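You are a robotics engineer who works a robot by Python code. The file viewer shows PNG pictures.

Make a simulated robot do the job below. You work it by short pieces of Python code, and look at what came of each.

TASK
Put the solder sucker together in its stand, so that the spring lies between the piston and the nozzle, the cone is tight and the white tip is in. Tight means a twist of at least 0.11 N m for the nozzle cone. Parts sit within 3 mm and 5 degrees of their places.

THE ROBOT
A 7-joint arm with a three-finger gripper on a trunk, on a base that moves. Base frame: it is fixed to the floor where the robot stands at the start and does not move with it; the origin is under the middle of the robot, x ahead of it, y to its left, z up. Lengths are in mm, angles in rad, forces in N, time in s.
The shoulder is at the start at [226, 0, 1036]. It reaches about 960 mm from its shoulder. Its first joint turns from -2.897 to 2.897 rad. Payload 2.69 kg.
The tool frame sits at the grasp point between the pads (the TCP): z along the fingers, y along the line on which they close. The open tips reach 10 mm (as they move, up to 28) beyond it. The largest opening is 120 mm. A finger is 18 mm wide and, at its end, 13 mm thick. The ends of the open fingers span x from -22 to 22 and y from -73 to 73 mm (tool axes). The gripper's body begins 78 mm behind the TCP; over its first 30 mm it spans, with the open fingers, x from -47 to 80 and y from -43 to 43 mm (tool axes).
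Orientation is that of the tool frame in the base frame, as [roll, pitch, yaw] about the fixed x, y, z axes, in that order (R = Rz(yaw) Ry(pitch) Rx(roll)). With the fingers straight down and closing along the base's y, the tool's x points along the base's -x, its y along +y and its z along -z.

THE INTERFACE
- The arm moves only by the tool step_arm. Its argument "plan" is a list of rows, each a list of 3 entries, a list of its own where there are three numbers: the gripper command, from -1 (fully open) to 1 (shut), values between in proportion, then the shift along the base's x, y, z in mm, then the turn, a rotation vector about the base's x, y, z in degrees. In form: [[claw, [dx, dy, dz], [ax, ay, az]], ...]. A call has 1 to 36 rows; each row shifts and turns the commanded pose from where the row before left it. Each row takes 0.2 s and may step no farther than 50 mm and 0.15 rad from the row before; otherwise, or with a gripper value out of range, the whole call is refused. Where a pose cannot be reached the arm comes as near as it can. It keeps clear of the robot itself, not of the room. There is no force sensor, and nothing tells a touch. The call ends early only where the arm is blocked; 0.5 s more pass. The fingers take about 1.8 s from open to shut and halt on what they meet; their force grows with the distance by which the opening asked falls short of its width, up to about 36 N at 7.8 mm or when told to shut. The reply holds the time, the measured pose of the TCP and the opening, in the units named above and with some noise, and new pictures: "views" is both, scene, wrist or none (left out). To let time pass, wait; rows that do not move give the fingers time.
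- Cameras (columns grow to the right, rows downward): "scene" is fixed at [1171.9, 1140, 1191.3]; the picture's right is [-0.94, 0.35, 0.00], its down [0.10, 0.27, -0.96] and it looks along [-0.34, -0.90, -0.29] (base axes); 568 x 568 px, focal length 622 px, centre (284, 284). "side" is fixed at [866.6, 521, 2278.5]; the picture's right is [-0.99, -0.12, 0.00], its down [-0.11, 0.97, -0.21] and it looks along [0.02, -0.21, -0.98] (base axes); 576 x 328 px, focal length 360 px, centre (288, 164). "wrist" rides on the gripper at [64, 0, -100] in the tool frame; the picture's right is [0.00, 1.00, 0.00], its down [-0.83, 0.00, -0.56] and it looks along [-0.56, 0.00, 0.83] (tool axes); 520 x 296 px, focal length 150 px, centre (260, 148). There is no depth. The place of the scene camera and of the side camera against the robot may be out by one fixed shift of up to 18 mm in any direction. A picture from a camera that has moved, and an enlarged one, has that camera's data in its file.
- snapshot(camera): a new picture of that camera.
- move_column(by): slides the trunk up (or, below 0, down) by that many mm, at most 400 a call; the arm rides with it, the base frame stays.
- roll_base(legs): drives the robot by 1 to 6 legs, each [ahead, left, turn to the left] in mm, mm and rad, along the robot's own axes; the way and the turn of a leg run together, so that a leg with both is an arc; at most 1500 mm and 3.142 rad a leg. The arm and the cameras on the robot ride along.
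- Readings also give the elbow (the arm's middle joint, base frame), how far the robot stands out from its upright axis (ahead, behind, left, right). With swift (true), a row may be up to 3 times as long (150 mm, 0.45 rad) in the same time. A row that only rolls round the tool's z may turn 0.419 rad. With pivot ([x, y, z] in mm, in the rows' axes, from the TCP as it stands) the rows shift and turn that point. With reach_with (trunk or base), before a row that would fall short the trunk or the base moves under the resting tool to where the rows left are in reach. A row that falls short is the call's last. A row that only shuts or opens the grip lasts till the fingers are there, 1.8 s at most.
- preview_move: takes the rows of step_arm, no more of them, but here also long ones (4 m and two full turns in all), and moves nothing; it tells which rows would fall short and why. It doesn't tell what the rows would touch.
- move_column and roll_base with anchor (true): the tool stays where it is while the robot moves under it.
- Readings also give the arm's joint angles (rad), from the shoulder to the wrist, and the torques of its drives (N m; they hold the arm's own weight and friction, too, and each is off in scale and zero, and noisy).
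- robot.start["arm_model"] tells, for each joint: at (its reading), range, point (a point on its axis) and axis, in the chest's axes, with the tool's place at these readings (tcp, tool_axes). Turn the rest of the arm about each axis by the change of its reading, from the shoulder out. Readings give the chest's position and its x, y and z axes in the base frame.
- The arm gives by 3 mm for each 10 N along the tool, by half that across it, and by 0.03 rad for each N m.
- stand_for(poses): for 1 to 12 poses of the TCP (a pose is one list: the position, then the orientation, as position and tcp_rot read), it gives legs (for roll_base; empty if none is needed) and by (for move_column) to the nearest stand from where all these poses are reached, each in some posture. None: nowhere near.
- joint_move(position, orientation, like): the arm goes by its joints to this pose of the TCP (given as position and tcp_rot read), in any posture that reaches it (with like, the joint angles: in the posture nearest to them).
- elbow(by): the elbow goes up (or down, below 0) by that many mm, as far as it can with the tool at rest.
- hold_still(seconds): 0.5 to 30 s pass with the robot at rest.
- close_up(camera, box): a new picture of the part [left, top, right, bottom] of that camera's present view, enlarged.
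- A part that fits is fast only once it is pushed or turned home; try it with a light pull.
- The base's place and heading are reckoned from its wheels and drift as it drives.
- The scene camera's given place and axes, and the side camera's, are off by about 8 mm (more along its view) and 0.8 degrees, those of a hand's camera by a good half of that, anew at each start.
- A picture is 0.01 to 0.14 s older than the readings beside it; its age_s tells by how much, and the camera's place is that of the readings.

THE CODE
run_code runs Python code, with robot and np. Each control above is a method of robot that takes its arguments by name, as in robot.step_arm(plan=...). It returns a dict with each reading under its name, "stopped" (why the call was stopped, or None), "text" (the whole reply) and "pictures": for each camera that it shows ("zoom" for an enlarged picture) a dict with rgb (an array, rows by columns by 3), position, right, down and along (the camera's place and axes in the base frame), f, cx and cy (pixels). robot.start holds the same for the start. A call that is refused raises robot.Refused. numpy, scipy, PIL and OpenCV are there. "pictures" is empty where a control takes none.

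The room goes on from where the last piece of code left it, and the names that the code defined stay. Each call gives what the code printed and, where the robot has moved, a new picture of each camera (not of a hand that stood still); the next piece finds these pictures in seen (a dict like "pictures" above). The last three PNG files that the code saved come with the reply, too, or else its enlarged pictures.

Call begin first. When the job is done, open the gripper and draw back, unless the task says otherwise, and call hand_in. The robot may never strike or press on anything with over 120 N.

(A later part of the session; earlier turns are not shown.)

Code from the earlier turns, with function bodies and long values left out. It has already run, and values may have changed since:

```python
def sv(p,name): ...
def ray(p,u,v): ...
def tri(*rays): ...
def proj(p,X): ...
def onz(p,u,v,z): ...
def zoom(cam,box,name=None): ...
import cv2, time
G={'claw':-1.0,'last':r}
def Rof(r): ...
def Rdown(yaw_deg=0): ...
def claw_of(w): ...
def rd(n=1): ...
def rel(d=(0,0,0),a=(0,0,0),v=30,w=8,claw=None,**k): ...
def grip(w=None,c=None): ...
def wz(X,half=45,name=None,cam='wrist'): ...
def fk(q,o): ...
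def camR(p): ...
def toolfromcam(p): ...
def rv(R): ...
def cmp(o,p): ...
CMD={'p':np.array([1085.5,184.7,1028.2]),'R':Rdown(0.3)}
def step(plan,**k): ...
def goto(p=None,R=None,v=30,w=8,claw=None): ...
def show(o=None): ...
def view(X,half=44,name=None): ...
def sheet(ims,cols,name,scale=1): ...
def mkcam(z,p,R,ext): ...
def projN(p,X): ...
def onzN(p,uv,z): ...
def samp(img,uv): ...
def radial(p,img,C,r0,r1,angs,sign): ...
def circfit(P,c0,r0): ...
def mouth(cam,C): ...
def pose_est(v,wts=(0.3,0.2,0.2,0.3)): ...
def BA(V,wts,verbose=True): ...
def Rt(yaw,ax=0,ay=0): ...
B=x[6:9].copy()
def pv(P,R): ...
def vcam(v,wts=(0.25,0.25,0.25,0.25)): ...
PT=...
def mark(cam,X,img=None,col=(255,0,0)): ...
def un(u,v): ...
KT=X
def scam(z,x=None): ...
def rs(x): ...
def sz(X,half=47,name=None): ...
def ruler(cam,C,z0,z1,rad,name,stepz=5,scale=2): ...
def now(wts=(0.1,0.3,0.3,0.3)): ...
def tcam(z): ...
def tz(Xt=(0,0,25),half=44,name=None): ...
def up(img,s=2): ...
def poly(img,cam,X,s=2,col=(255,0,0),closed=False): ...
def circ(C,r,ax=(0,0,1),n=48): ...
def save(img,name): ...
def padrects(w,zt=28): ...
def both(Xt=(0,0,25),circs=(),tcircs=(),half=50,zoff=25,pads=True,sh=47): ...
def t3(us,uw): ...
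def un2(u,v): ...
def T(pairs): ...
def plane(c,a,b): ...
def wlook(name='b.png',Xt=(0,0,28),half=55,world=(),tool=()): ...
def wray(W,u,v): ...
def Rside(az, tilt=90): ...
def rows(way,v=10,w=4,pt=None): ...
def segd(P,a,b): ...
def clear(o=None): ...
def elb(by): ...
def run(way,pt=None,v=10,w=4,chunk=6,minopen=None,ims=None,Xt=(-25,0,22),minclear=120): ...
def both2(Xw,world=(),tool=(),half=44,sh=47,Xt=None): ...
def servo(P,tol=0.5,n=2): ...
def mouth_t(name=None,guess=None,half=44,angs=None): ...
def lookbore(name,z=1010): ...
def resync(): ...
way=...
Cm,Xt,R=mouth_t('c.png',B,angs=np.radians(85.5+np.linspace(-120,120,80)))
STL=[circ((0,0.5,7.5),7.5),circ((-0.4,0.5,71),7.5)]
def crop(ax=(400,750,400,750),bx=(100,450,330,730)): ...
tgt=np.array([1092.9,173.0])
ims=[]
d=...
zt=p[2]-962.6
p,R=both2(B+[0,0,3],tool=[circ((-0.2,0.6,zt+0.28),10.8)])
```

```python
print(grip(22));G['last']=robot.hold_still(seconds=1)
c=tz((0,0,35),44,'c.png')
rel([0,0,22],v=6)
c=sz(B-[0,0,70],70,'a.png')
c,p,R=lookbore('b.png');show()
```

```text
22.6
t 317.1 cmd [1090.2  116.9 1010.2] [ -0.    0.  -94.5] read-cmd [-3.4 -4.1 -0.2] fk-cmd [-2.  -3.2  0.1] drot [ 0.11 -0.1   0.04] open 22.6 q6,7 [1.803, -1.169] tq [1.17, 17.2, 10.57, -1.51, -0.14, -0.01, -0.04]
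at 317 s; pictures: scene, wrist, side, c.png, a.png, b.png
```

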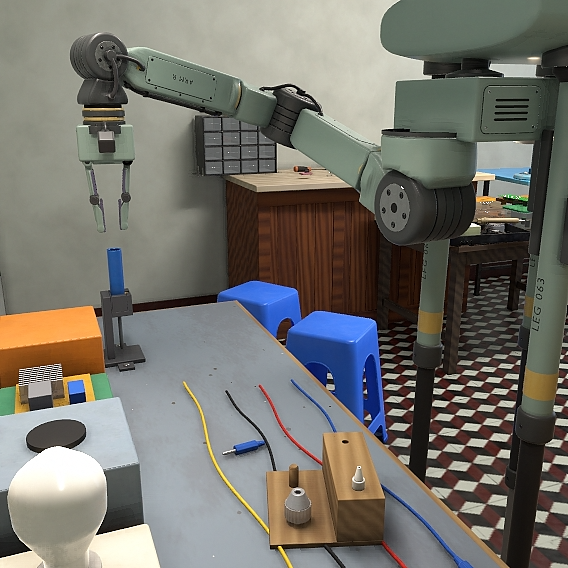

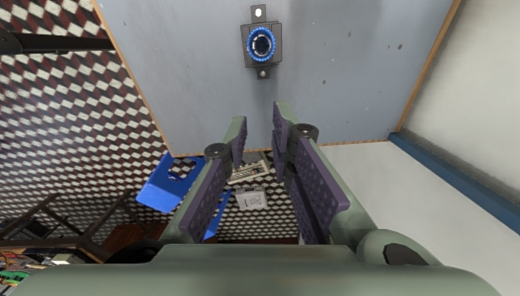

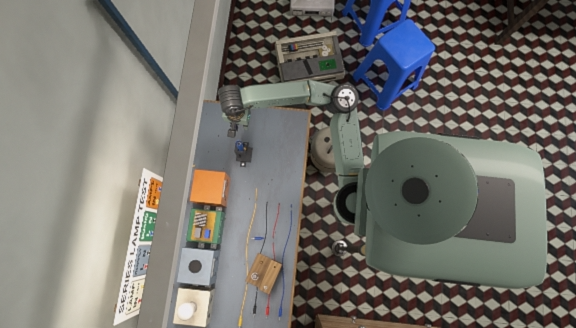

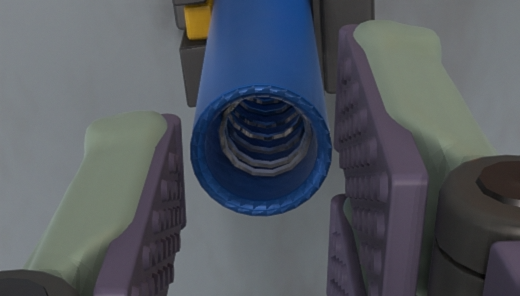

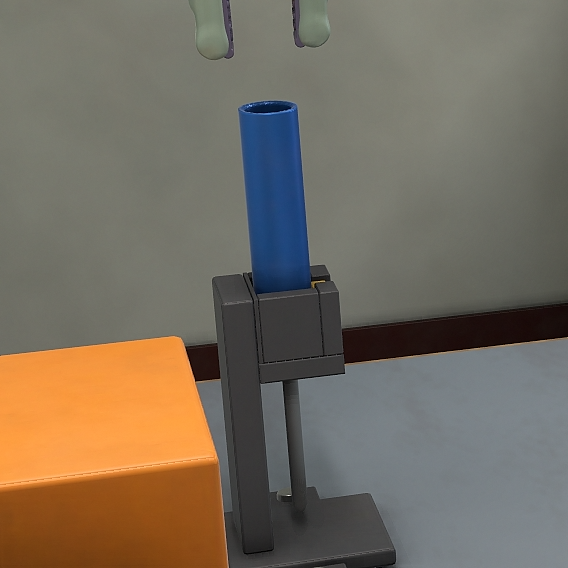

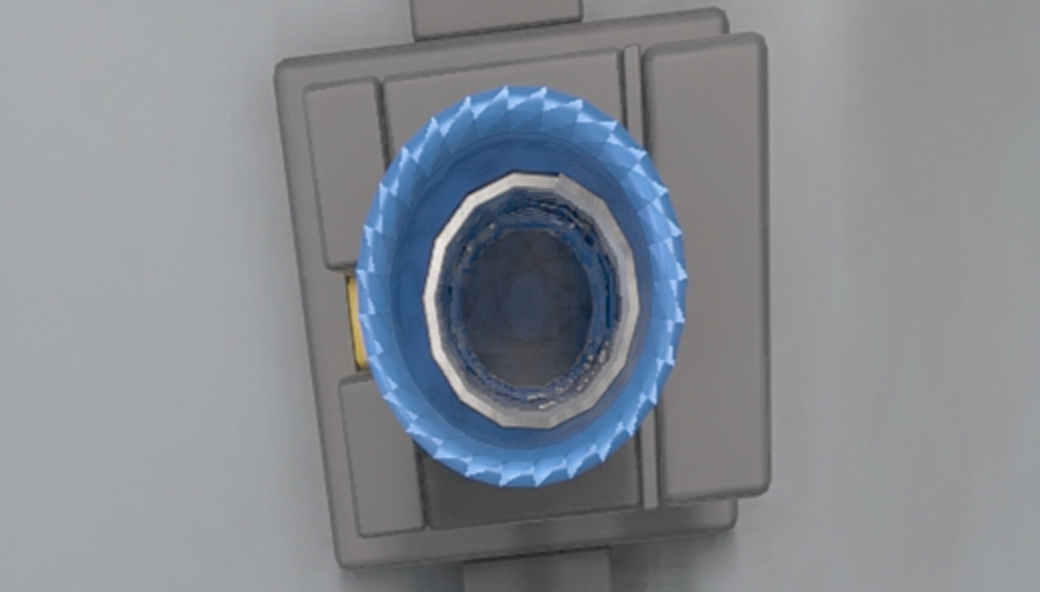

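```python
print(grip(37));resync()
rel([-30,0,20]);goto([1000,400,1000],Rdown(-60),v=30);goto([PT['cone'][0],PT['cone'][1],915],Rdown(-17.2),v=25)
servo([PT['cone'][0],PT['cone'][1],858],n=2);show()
p,R=both2(PT['cone'],world=[circ(KT,13),circ(PT['cone'],6.3)],half=55)
```

```text
37.1
t 328.8 cmd [978.7 656.4 857.9] [ -0.    0.  -17.2] read-cmd [ 0.6 -0.6  0.7] fk-cmd [0.2 1.6 0.5] drot [ 0.13 -0.1   0.15] open 37.1 q6,7 [1.47, -1.089] tq [1.49, 13.99, 10.6, -1.8, -0.05, -0.01, -0.05]
pose [978.82 656.4  858.5 ] [  0.14  -0.02 -16.97]
at 329 s; pictures: scene, wrist, side, a.png, b.png
```

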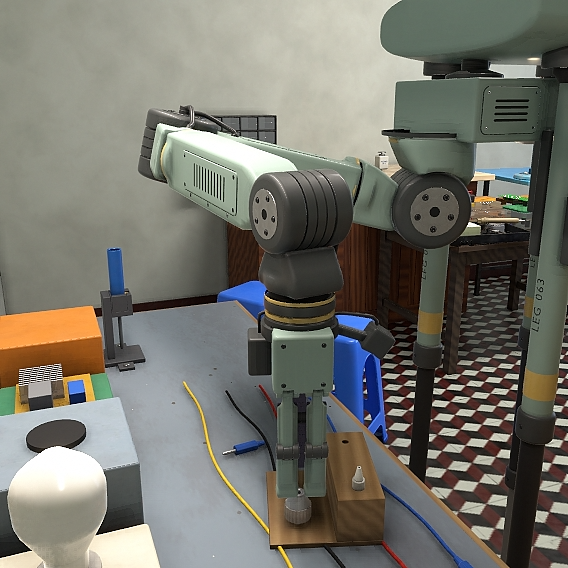

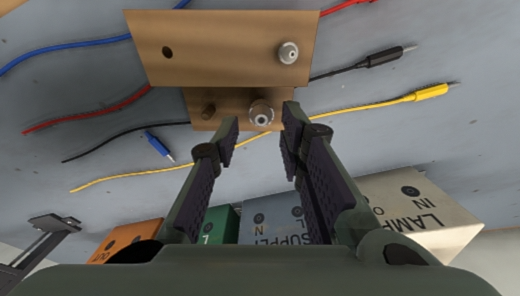

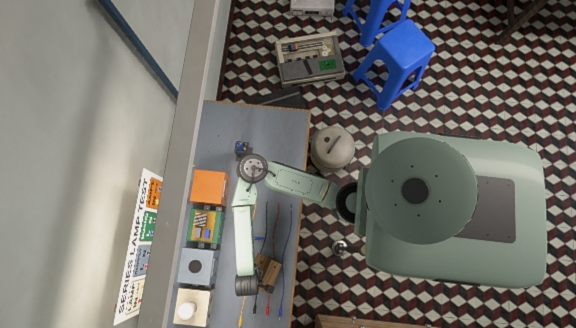

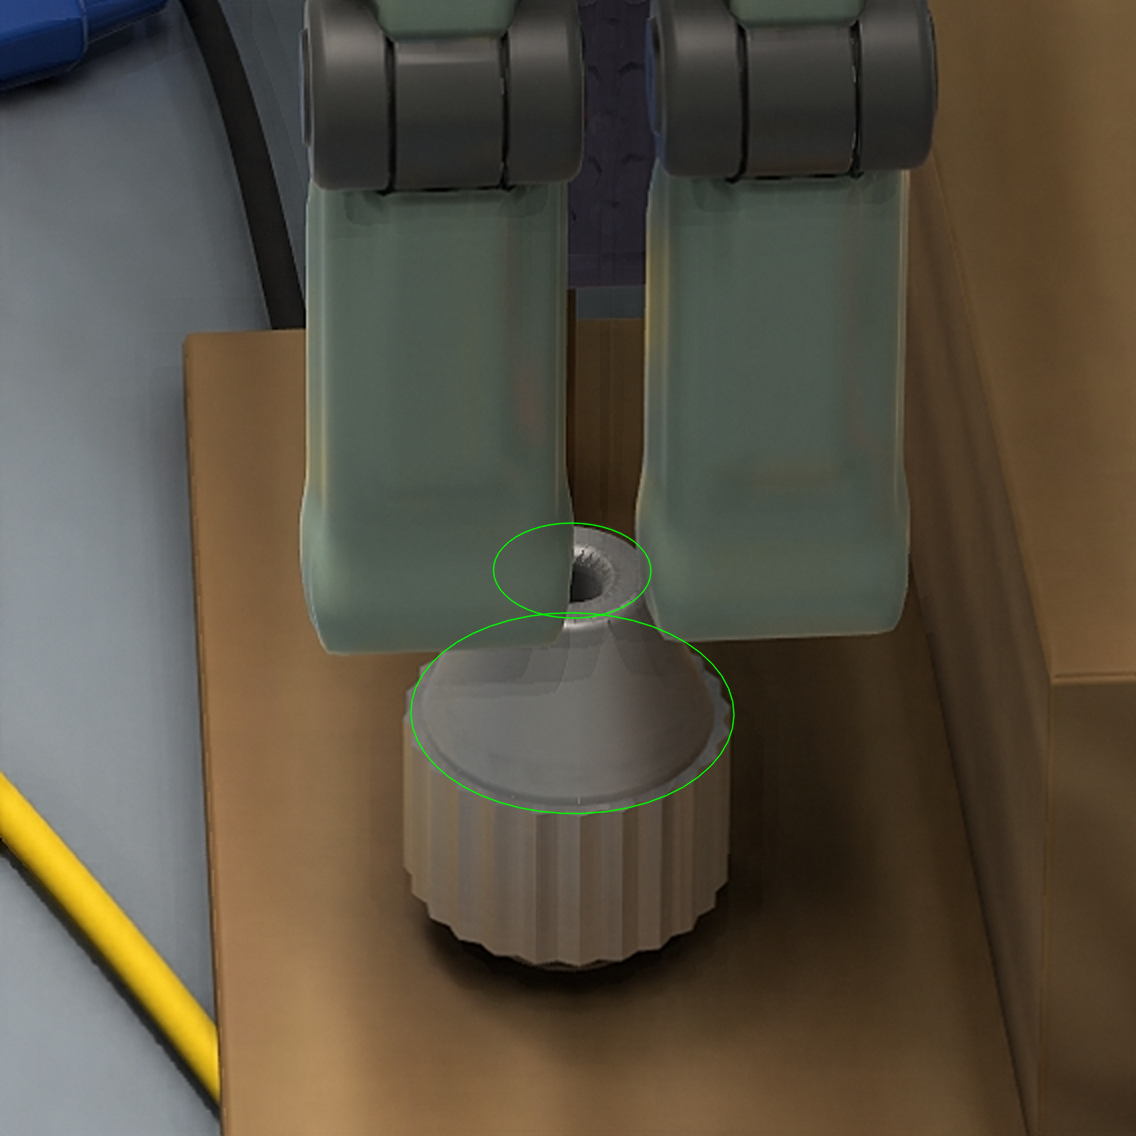

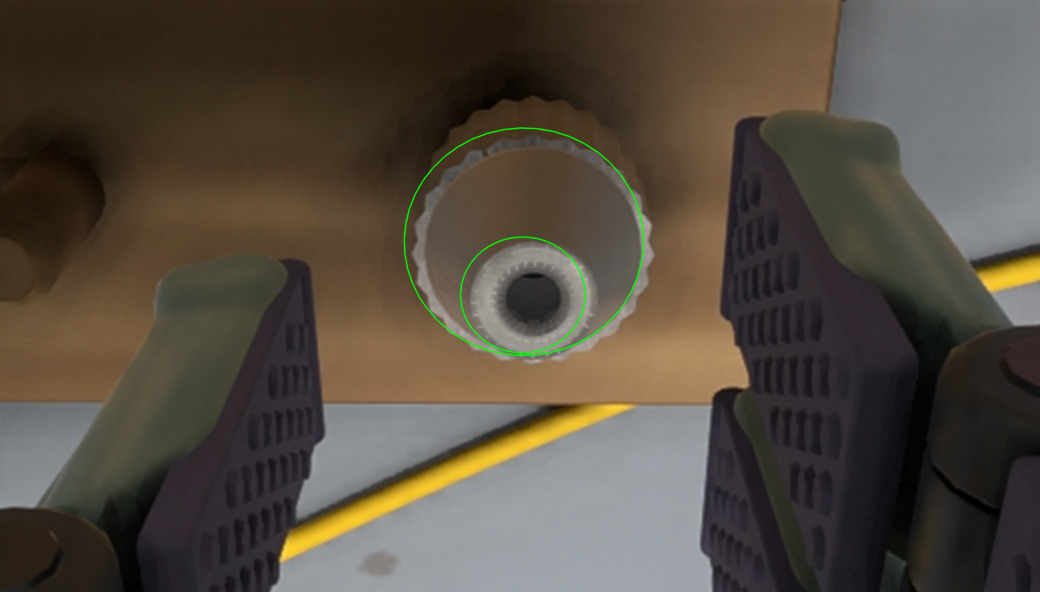

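```python
X,e=t3((567,714),(533,250));print(X,e)
d=R@(X-[0,0.3,12.5]);print(d)
rel([d[0],d[1],-15],v=4);rel([0,0,d[2]+15],v=3);show()
p,R=both(tcircs=[((0,0.3,12.5),13)],Xt=(0,0,15),half=55)
```

```text
[-0.37730081  1.68957015 52.47210316] [0.1, 0.1]
[  0.79664369   1.31108856 -39.9685964 ]
t 332.4 cmd [979.5 657.7 817.9] [ -0.    0.  -17.2] read-cmd [-1.1  1.3 -0.1] fk-cmd [ 0.   3.  -0.5] drot [0.16 0.01 0.15] open 37.1 q6,7 [1.417, -1.073] tq [1.62, 14.83, 10.81, -0.47, -0.18, -0.06, -0.03]
pose [979.26 659.22 817.92] [ 1.600e-01 -1.000e-02 -1.702e+01]
at 333 s; pictures: scene, wrist, side, a.png, b.png
```

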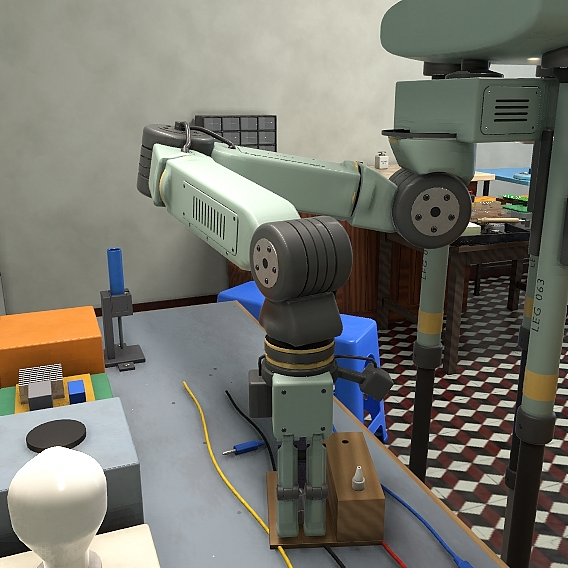

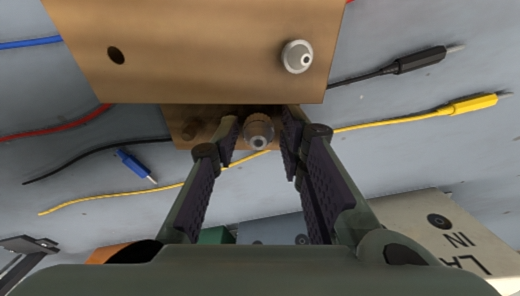

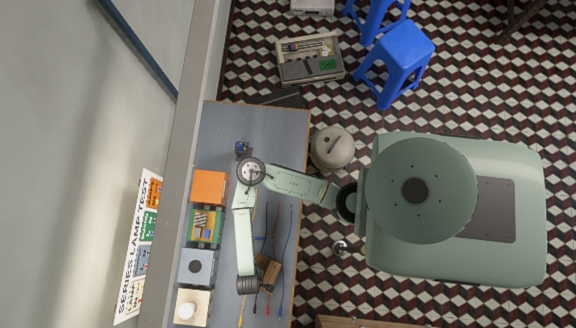

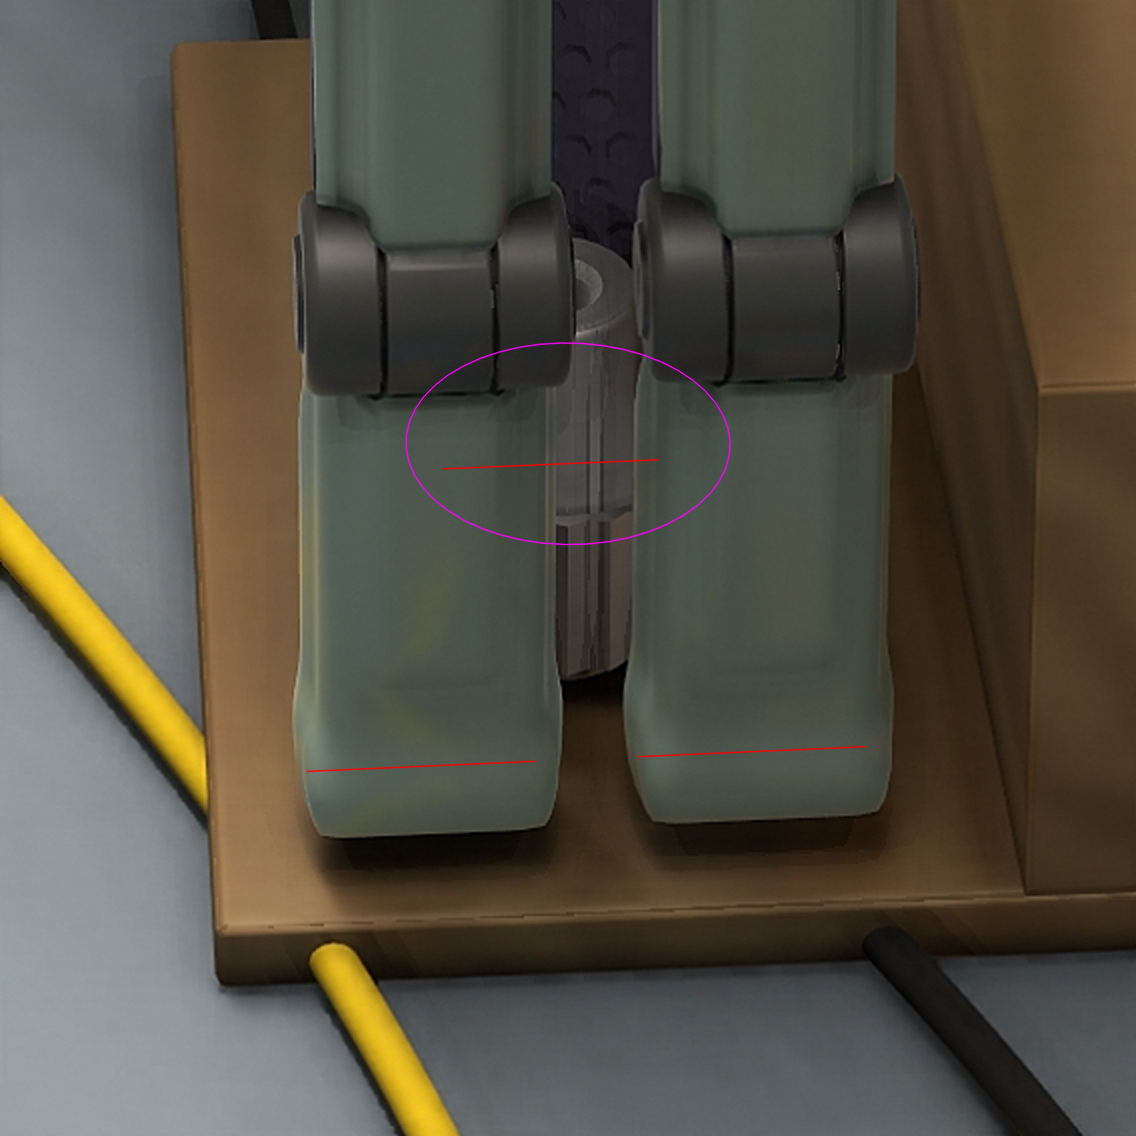

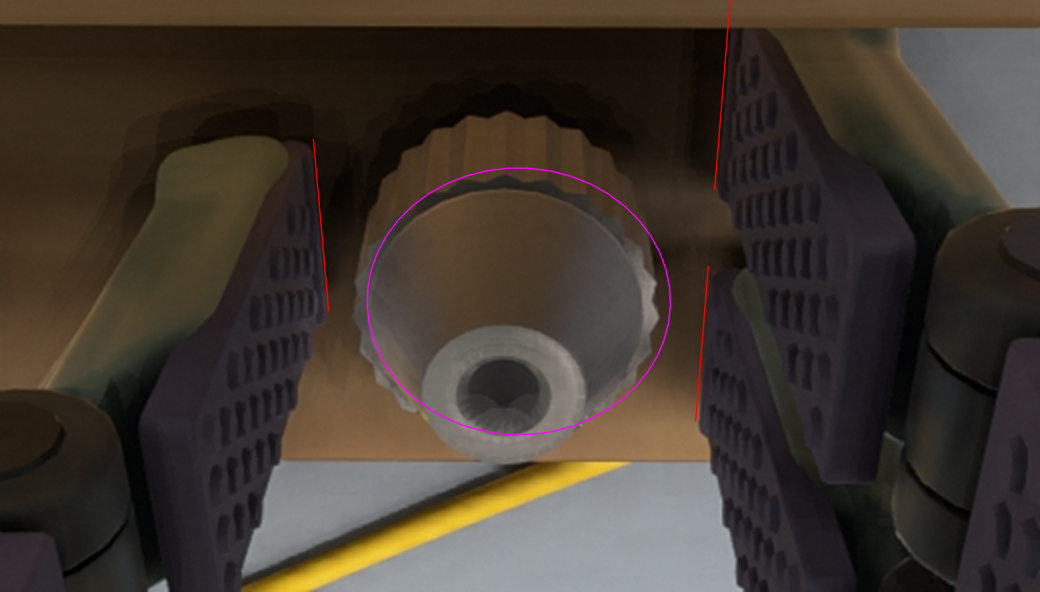

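```python
rel(R@np.array([-0.5,-1.2,0]))
print(grip(30));print(grip(17));show()
ims=[tz((0,0,15),50)['rgb']]
rel([0,0,8],v=2);show();ims.append(tz((0,0,15),50)['rgb'])
G['last']=robot.hold_still(seconds=4);ims.append(tz((0,0,15),50)['rgb'])
rel([0,0,70],v=5);show();ims.append(tz((0,0,15),50)['rgb'])
sheet(ims,2,'c.png')
resync();run([(CMD['p']+[0,0,10],Rdown(-111.6))],None,v=8,w=4,chunk=30,minopen=22)
p,R=both(tcircs=[((0,0.3,12.5),13)],Xt=(0,0,15),half=55,zoff=45,sh=65)
```

```text
30.7
25.3
t 335.1 cmd [979.6 656.4 817.9] [ -0.    0.  -17.2] read-cmd [-0.2  1.  -0.8] fk-cmd [ 0.6  2.5 -0.6] drot [ 0.13 -0.1   0.15] open 25.3 q6,7 [1.417, -1.075] tq [1.61, 14.38, 10.83, -0.84, -0.04, -0.01, -0.07]
t 336.2 cmd [979.6 656.4 825.9] [ -0.    0.  -17.2] read-cmd [ 1.   1.1 -0.5] fk-cmd [ 0.8  2.5 -0.7] drot [ 0.13 -0.1   0.15] open 25.3 q6,7 [1.428, -1.08] tq [1.24, 14.91, 11.12, -1.04, 0.03, 0.1, -0.05]
t 343.3 cmd [979.6 656.4 895.9] [ -0.    0.  -17.2] read-cmd [ 1.6 -0.3  0.5] fk-cmd [1.5 1.5 0.7] drot [ 0.13 -0.1   0.15] open 25.3 q6,7 [1.52, -1.112] tq [0.85, 14.36, 10.4, -2.42, 0.02, 0.08, -0.09]
[981. 657. 906.] elbow [1003.8, 292.6, 1144.8] clear 236 open 25.3 q [0.316, 1.873, -1.464, 2.032, -1.255, 1.529, 0.532] trunk 0.0
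pose [979.8  657.3  906.35] [ 9.0000e-02 -6.0000e-02 -1.1137e+02]
at 349 s; pictures: scene, wrist, side, c.png, a.png, b.png
```

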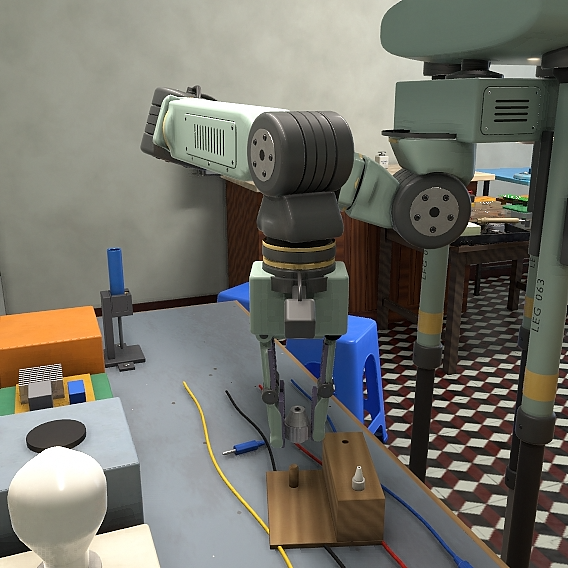

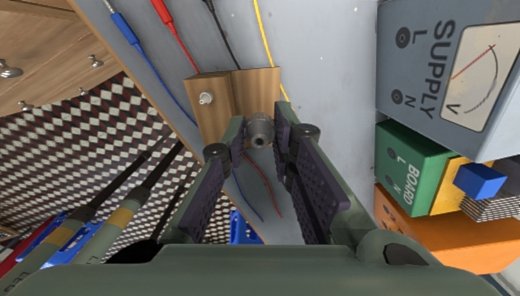

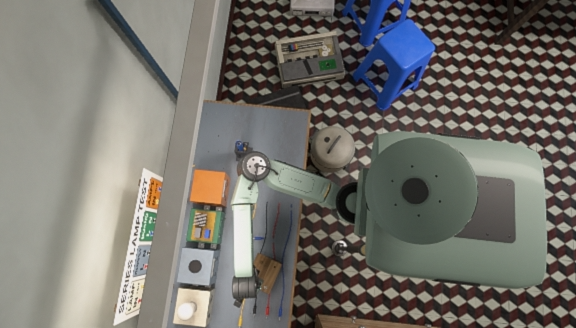

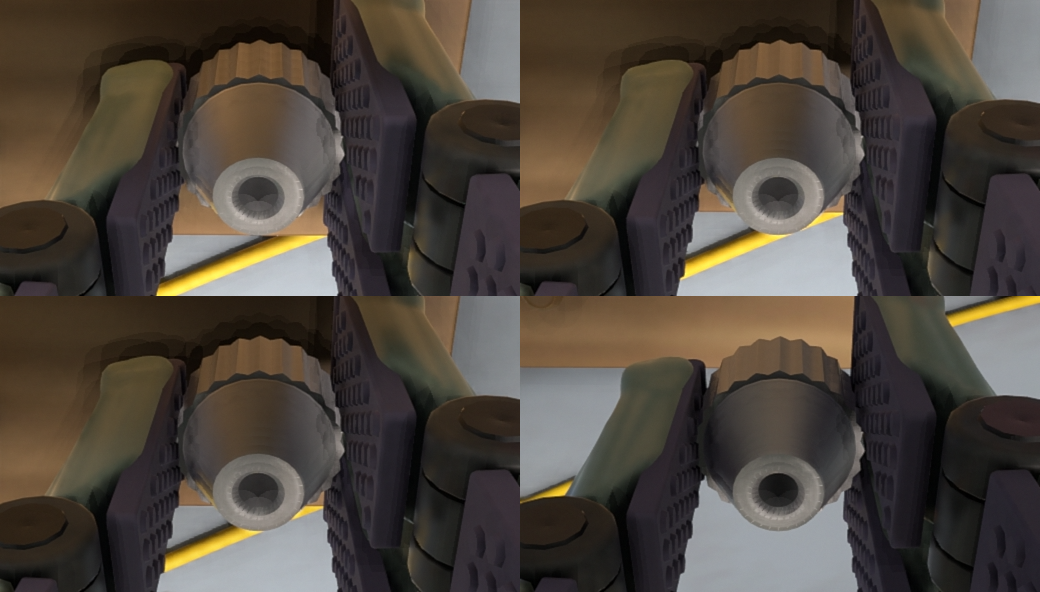

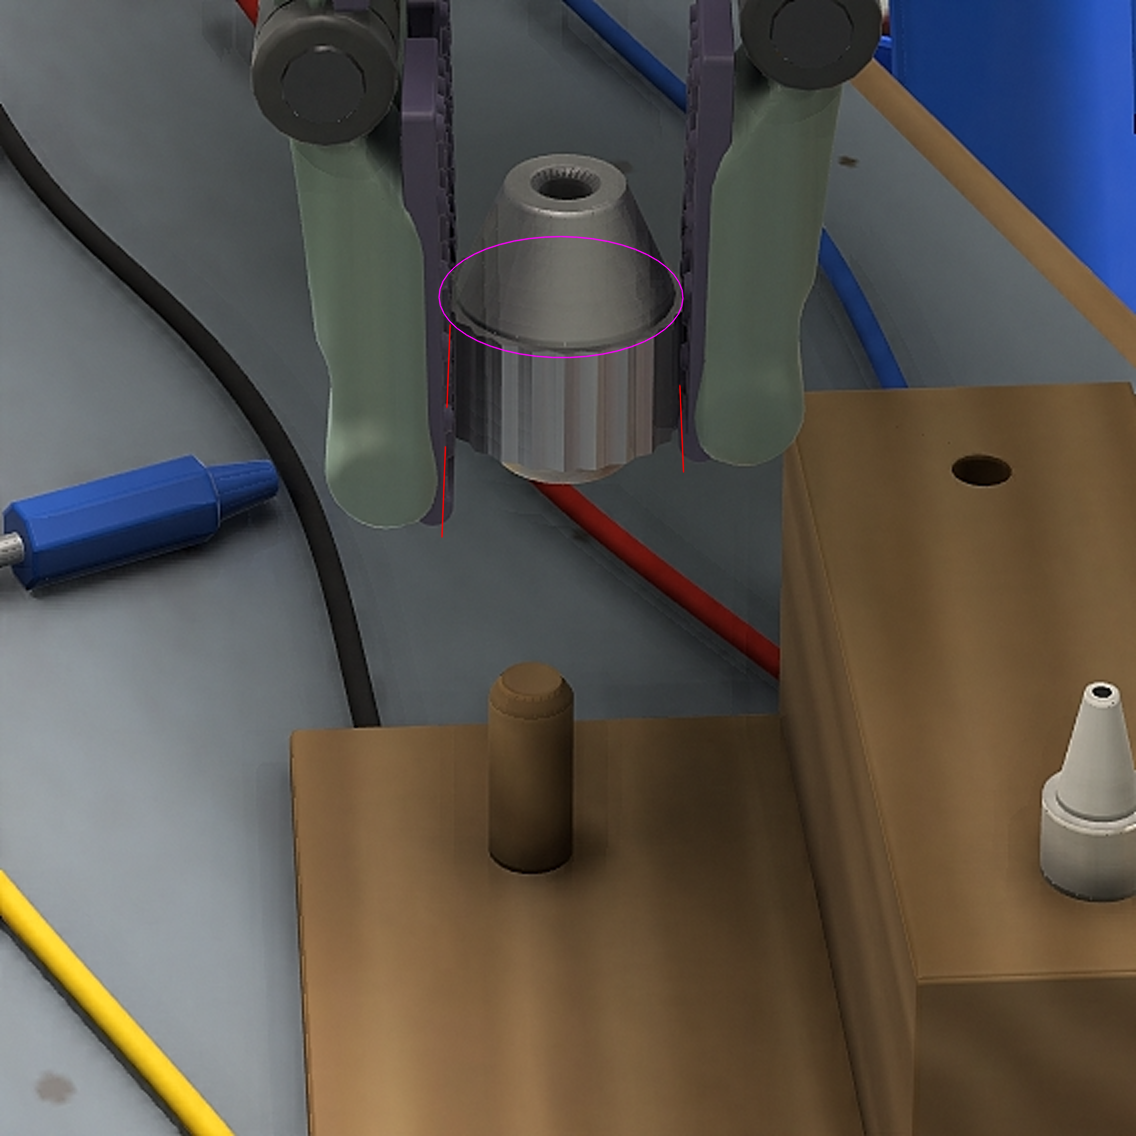

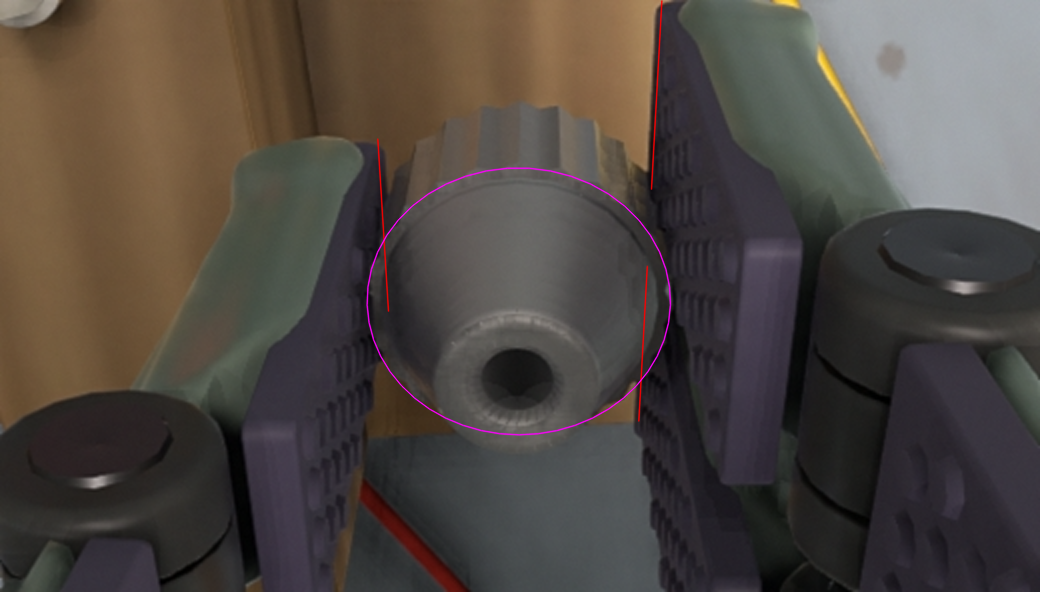

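```python
resync()
way=[([985,540,910],Rdown(-108)),([1020,230,930],Rdown(-94.5)),([1020,200,1015],Rdown(-94.5)),([B[0],B[1],1015],Rdown(-94.5))]
ok=run(way,None,v=8,w=2,chunk=14,minopen=23)
CTL=[circ((0,0.3,12.5),13),circ((0,0.3,27),13),circ((0,0.3,31.5),8),circ((0,0.3,-0.5),6.6)]
p,R=both2(B+[0,0,25],world=[circ(B,10.8)],tool=CTL,half=55)
c=sz(B+[0,0,25]);save(up(c['rgb'][180:380,180:380],5),'c.png')
```

```text
[985. 548. 910.] elbow [962.7, 185.2, 1137.7] clear 219 open 25.3 q [0.658, 1.84, -1.374, 2.232, -1.243, 1.555, 0.354] trunk 0.0
[996. 439. 916.] elbow [883.9, 92.3, 1116.1] clear 240 open 25.3 q [0.991, 1.768, -1.293, 2.309, -1.241, 1.634, 0.026] trunk 0.0
[1009.  331.  924.] elbow [802.8, 40.3, 1102.7] clear 240 open 25.3 q [1.285, 1.738, -1.267, 2.276, -1.243, 1.684, -0.38] trunk 0.0
[1020.  228.  937.] elbow [730.7, 19.6, 1107.7] clear 228 open 25.3 q [1.491, 1.752, -1.269, 2.149, -1.255, 1.717, -0.78] trunk 0.0
[1042.  192. 1015.] elbow [732.0, 34.1, 1158.4] clear 289 open 25.3 q [1.482, 1.881, -1.197, 1.93, -1.143, 1.791, -0.935] trunk 0.0
[1093.  173. 1015.] elbow [769.0, 39.4, 1153.1] clear 276 open 25.3 q [1.37, 1.883, -1.269, 1.749, -1.204, 1.798, -1.023] trunk 0.0
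pose [1094.24  169.91 1013.23] [-9.00e-02 -1.60e-01 -9.43e+01]
at 368 s; pictures: scene, wrist, side, a.png, b.png, c.png
```

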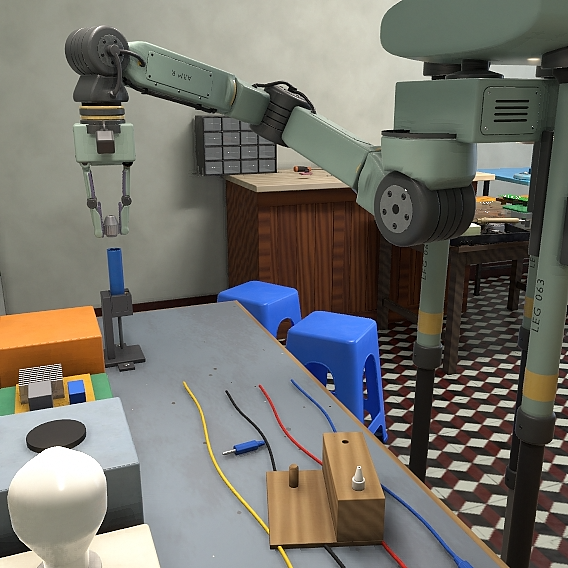

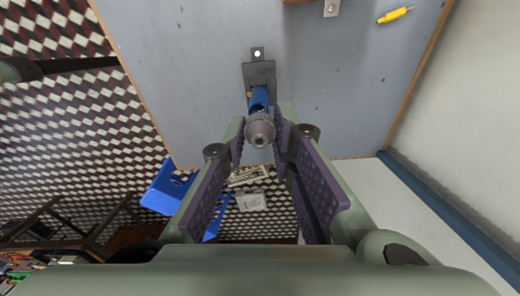

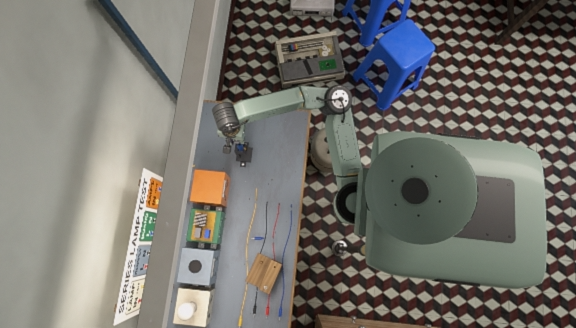

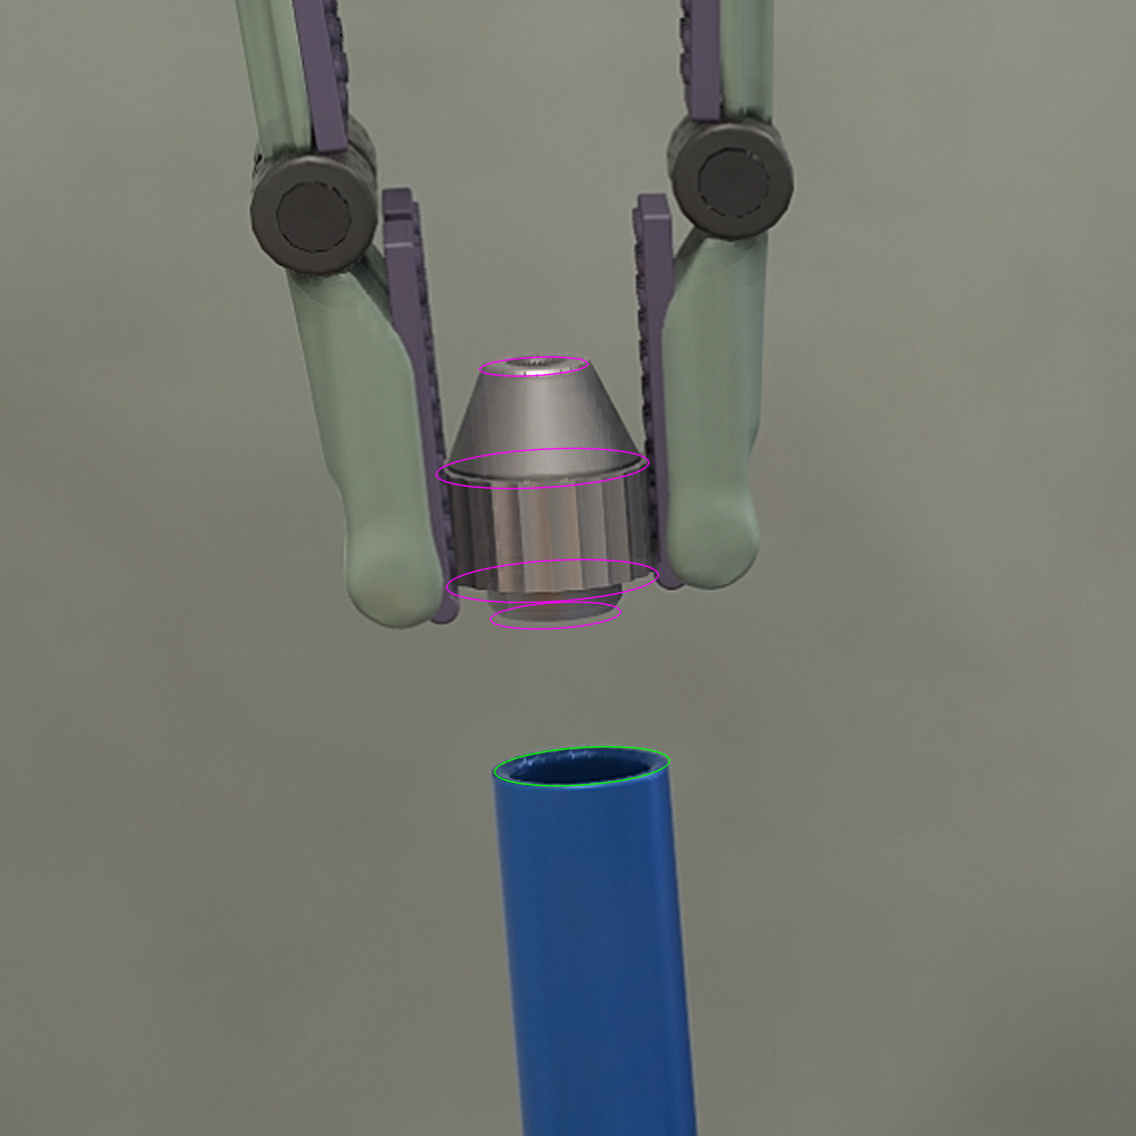

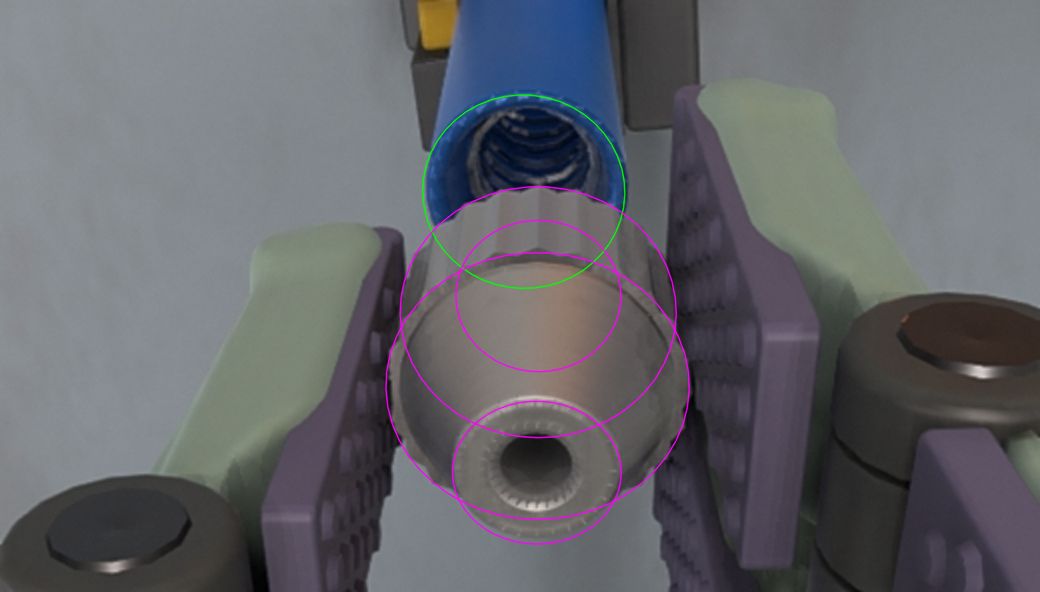

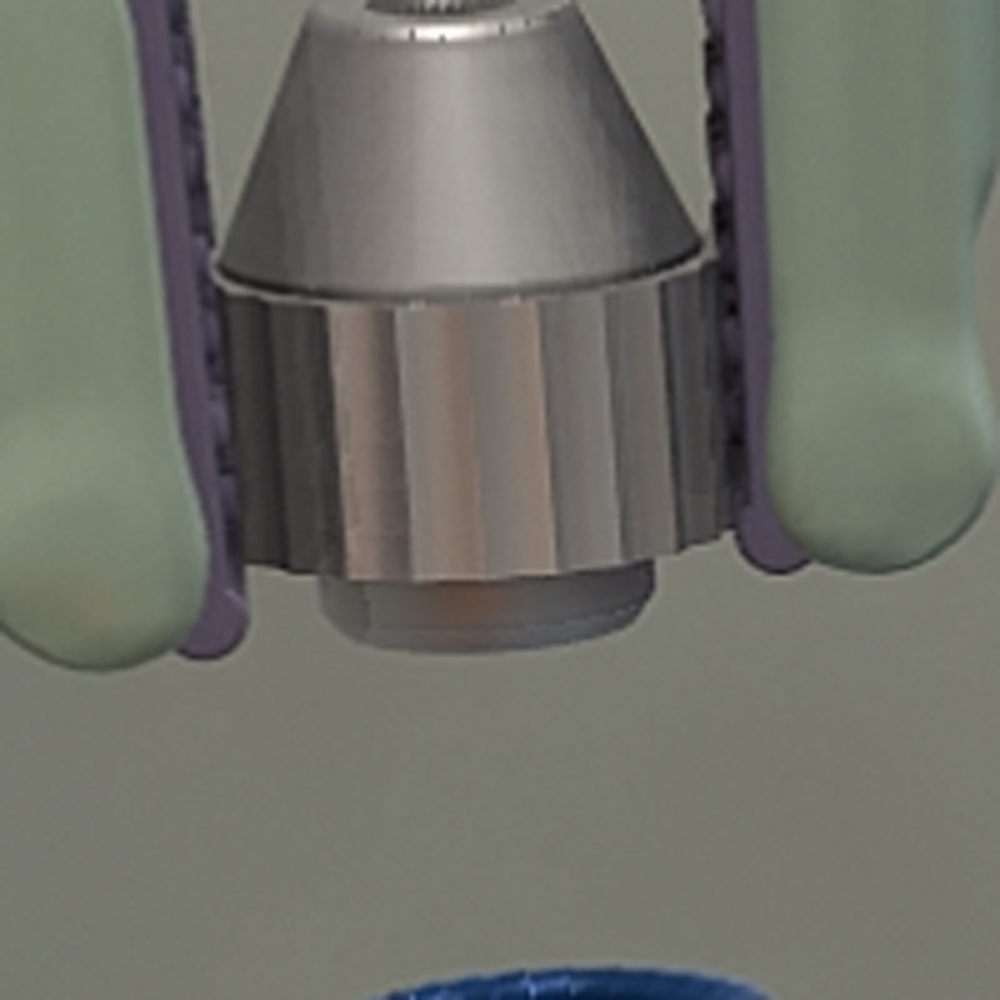

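```python
def tq(n=10):
    s=rd(n);return s['t'],s['ts']
def yawnow(): return np.degrees(np.arctan2(-CMD['R'][1,0],-CMD['R'][0,0]))
rel(a=[0,0,100],w=6)
for i in range(8):
    rel(a=[0,0,-12],w=4);t,s_=tq(10);p,R=now();print(round(yawnow(),1),G['last']['joint angles'][6],t.round(3),s_[6].round(3),p.round(1))
for i in range(4):
    rel(a=[0,0,-1],w=1);t,s_=tq(10);p,R=now();print(round(yawnow(),1),G['last']['joint angles'][6],t.round(3),s_[6].round(3),p.round(1))
```

```text
-6.5 -2.557 [ 1.052 15.762 10.718 -2.138 -0.043  0.042 -0.037] 0.038 [1094.3  171.6 1013. ]
-18.5 -2.354 [ 1.109 15.648 10.717 -2.39  -0.045  0.048 -0.042] 0.044 [1093.2  171.5 1013.4]
-30.5 -2.155 [ 1.063 15.472 10.758 -2.518 -0.031  0.049 -0.03 ] 0.018 [1093.1  171.1 1014.4]
-42.5 -1.958 [ 1.103 15.213 10.646 -2.877 -0.047  0.028 -0.042] 0.021 [1093.1  170.9 1014.5]
-54.5 -1.761 [ 1.092 15.287 10.612 -2.919 -0.044  0.039 -0.045] 0.036 [1093.4  171.  1014. ]
-66.5 -1.555 [ 1.07  15.184 10.716 -3.037 -0.038  0.02  -0.039] 0.029 [1093.6  170.9 1014. ]
-78.5 -1.347 [ 1.2030e+00  1.5266e+01  1.0746e+01 -3.0380e+00 -4.7000e-02  4.0000e-03
 -3.5000e-02] 0.026 [1094.5  170.9 1014.2]
-90.5 -1.143 [ 1.1360e+00  1.5200e+01  1.0737e+01 -3.1980e+00 -3.2000e-02  1.4000e-02
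 -3.7000e-02] 0.035 [1094.   170.9 1014.4]
-91.5 -1.122 [ 1.055 15.229 10.561 -3.071 -0.054  0.016 -0.026] 0.032 [1094.1  171.  1014.1]
-92.5 -1.105 [ 1.131 15.212 10.626 -3.045 -0.046  0.018 -0.034] 0.019 [1094.1  170.4 1013.9]
-93.5 -1.089 [ 1.093 15.176 10.625 -3.117 -0.073  0.026 -0.049] 0.028 [1094.4  170.6 1014. ]
-94.5 -1.072 [ 1.1140e+00  1.5095e+01  1.0552e+01 -3.1910e+00 -4.5000e-02  8.0000e-03
 -4.1000e-02] 0.022 [1094.1  170.6 1014.2]
at 421 s; pictures: scene, wrist, side
```

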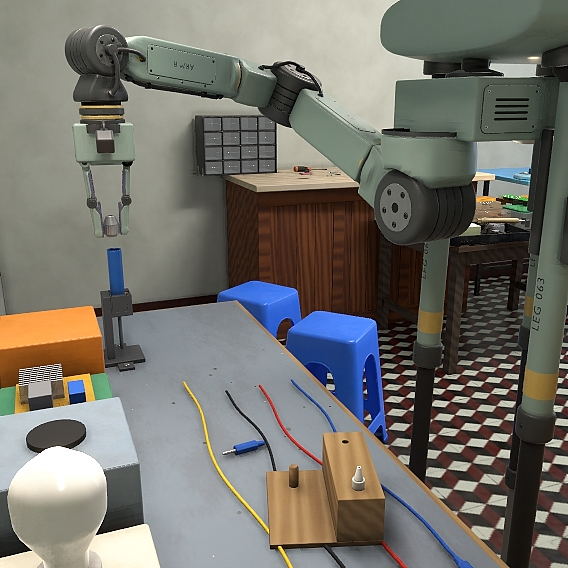

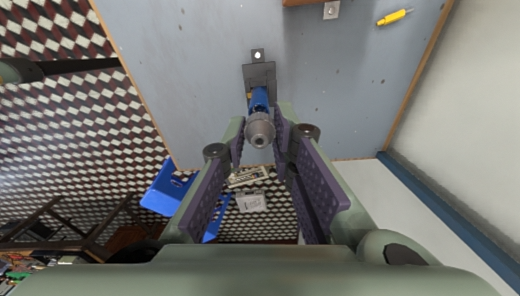

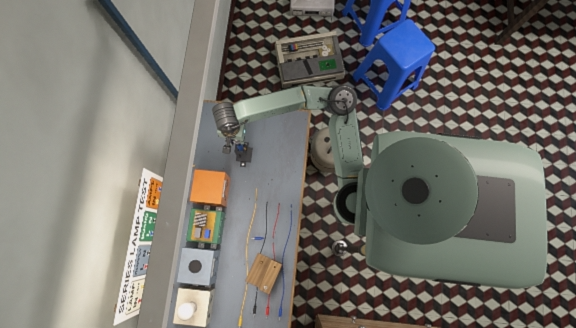

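```python
np.set_printoptions(suppress=True)
p,R=now();rel([B[0]-0.2-p[0],B[1]+0.2-p[1],1007-p[2]],v=2.5)
p,R=now();zt=p[2]-962.6
p,R=both2(B+[0,0,5],tool=[circ((0,0.3,zt+0.28),10.8),circ((0,0.3,30.8),8.2)],Xt=(0,0,38));crop()
```

```text
pose [1092.8   172.93 1006.35] [  0.1    0.12 -94.23]
at 423 s; pictures: scene, wrist, side, a.png, b.png
```

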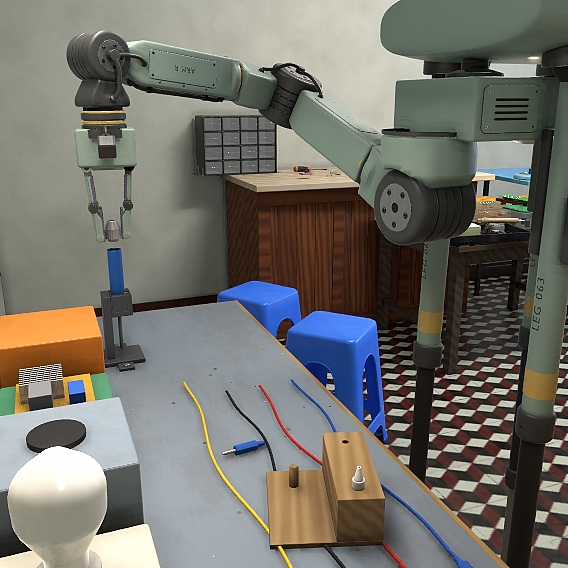

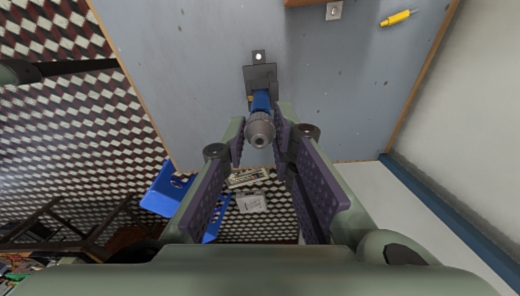

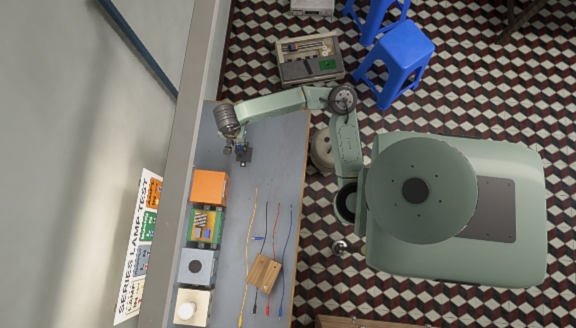

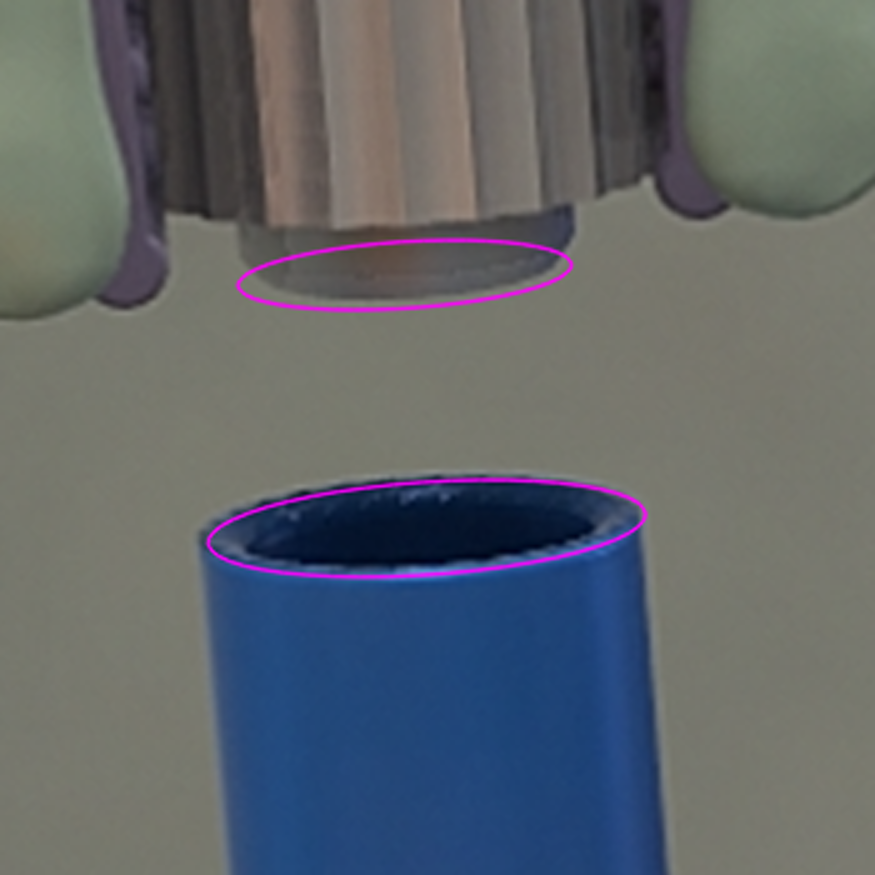

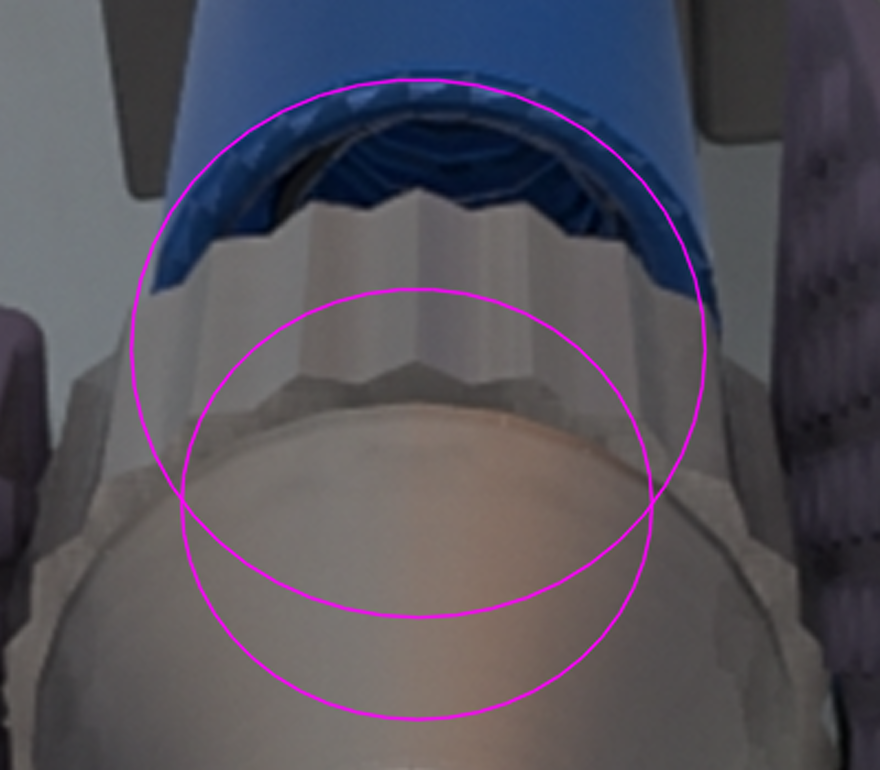

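```python
d=R@np.array([0.4,0.7,0]);rel([d[0]+0.2,d[1],-11.5],v=2)
ims=[]
def snapB(n=6,lab=''):
    t,_=tq(n);p,R=now();c=sz(B+[0,0,8]);ims.append(up(c['rgb'][215:365,200:370],2))
    print(lab,'cmd',CMD['p'].round(1),'yaw',round(yawnow(),1),'p',p.round(1),'tq',t.round(2),'t7',round(t[6]+0.038,3),'open',G['last']['opening']);return t
t0=snapB()
for i in range(8):
    rel([0,0,-1]);t=snapB()
    if t[1]<t0[1]-1.6: break
sheet(ims,3,'a.png')
```

```text
cmd [1093.   175.7  996.3] yaw -94.5 p [1094.5  173.6  995.4] tq [ 1.1  15.2  10.66 -3.12 -0.05  0.03 -0.04] t7 0.001 open 25.3
 cmd [1093.   175.7  995.3] yaw -94.5 p [1094.8  174.   993.7] tq [ 0.94 15.27 10.76 -2.99 -0.03 -0.   -0.03] t7 0.006 open 25.3
 cmd [1093.   175.7  994.3] yaw -94.5 p [1094.8  174.   993.6] tq [ 1.06 15.1  10.74 -3.02 -0.04  0.01 -0.05] t7 -0.015 open 25.3
 cmd [1093.   175.7  993.3] yaw -94.5 p [1093.6  174.5  992.4] tq [ 0.85 15.34 11.06 -3.08 -0.09 -0.14 -0.03] t7 0.013 open 25.3
 cmd [1093.   175.7  992.3] yaw -94.5 p [1093.4  174.3  992.1] tq [ 0.82 14.38  9.96 -2.46 -0.03 -0.1  -0.04] t7 -0.002 open 25.3
 cmd [1093.   175.7  991.3] yaw -94.5 p [1093.7  174.5  992.3] tq [ 0.98 13.82  8.92 -2.04  0.04 -0.04 -0.03] t7 0.006 open 25.3
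 cmd [1093.   175.7  990.3] yaw -94.5 p [1093.4  174.1  992.1] tq [ 0.84 13.18  8.32 -1.77  0.08 -0.02 -0.03] t7 0.005 open 25.3
at 442 s; pictures: scene, wrist, side, a.png
```

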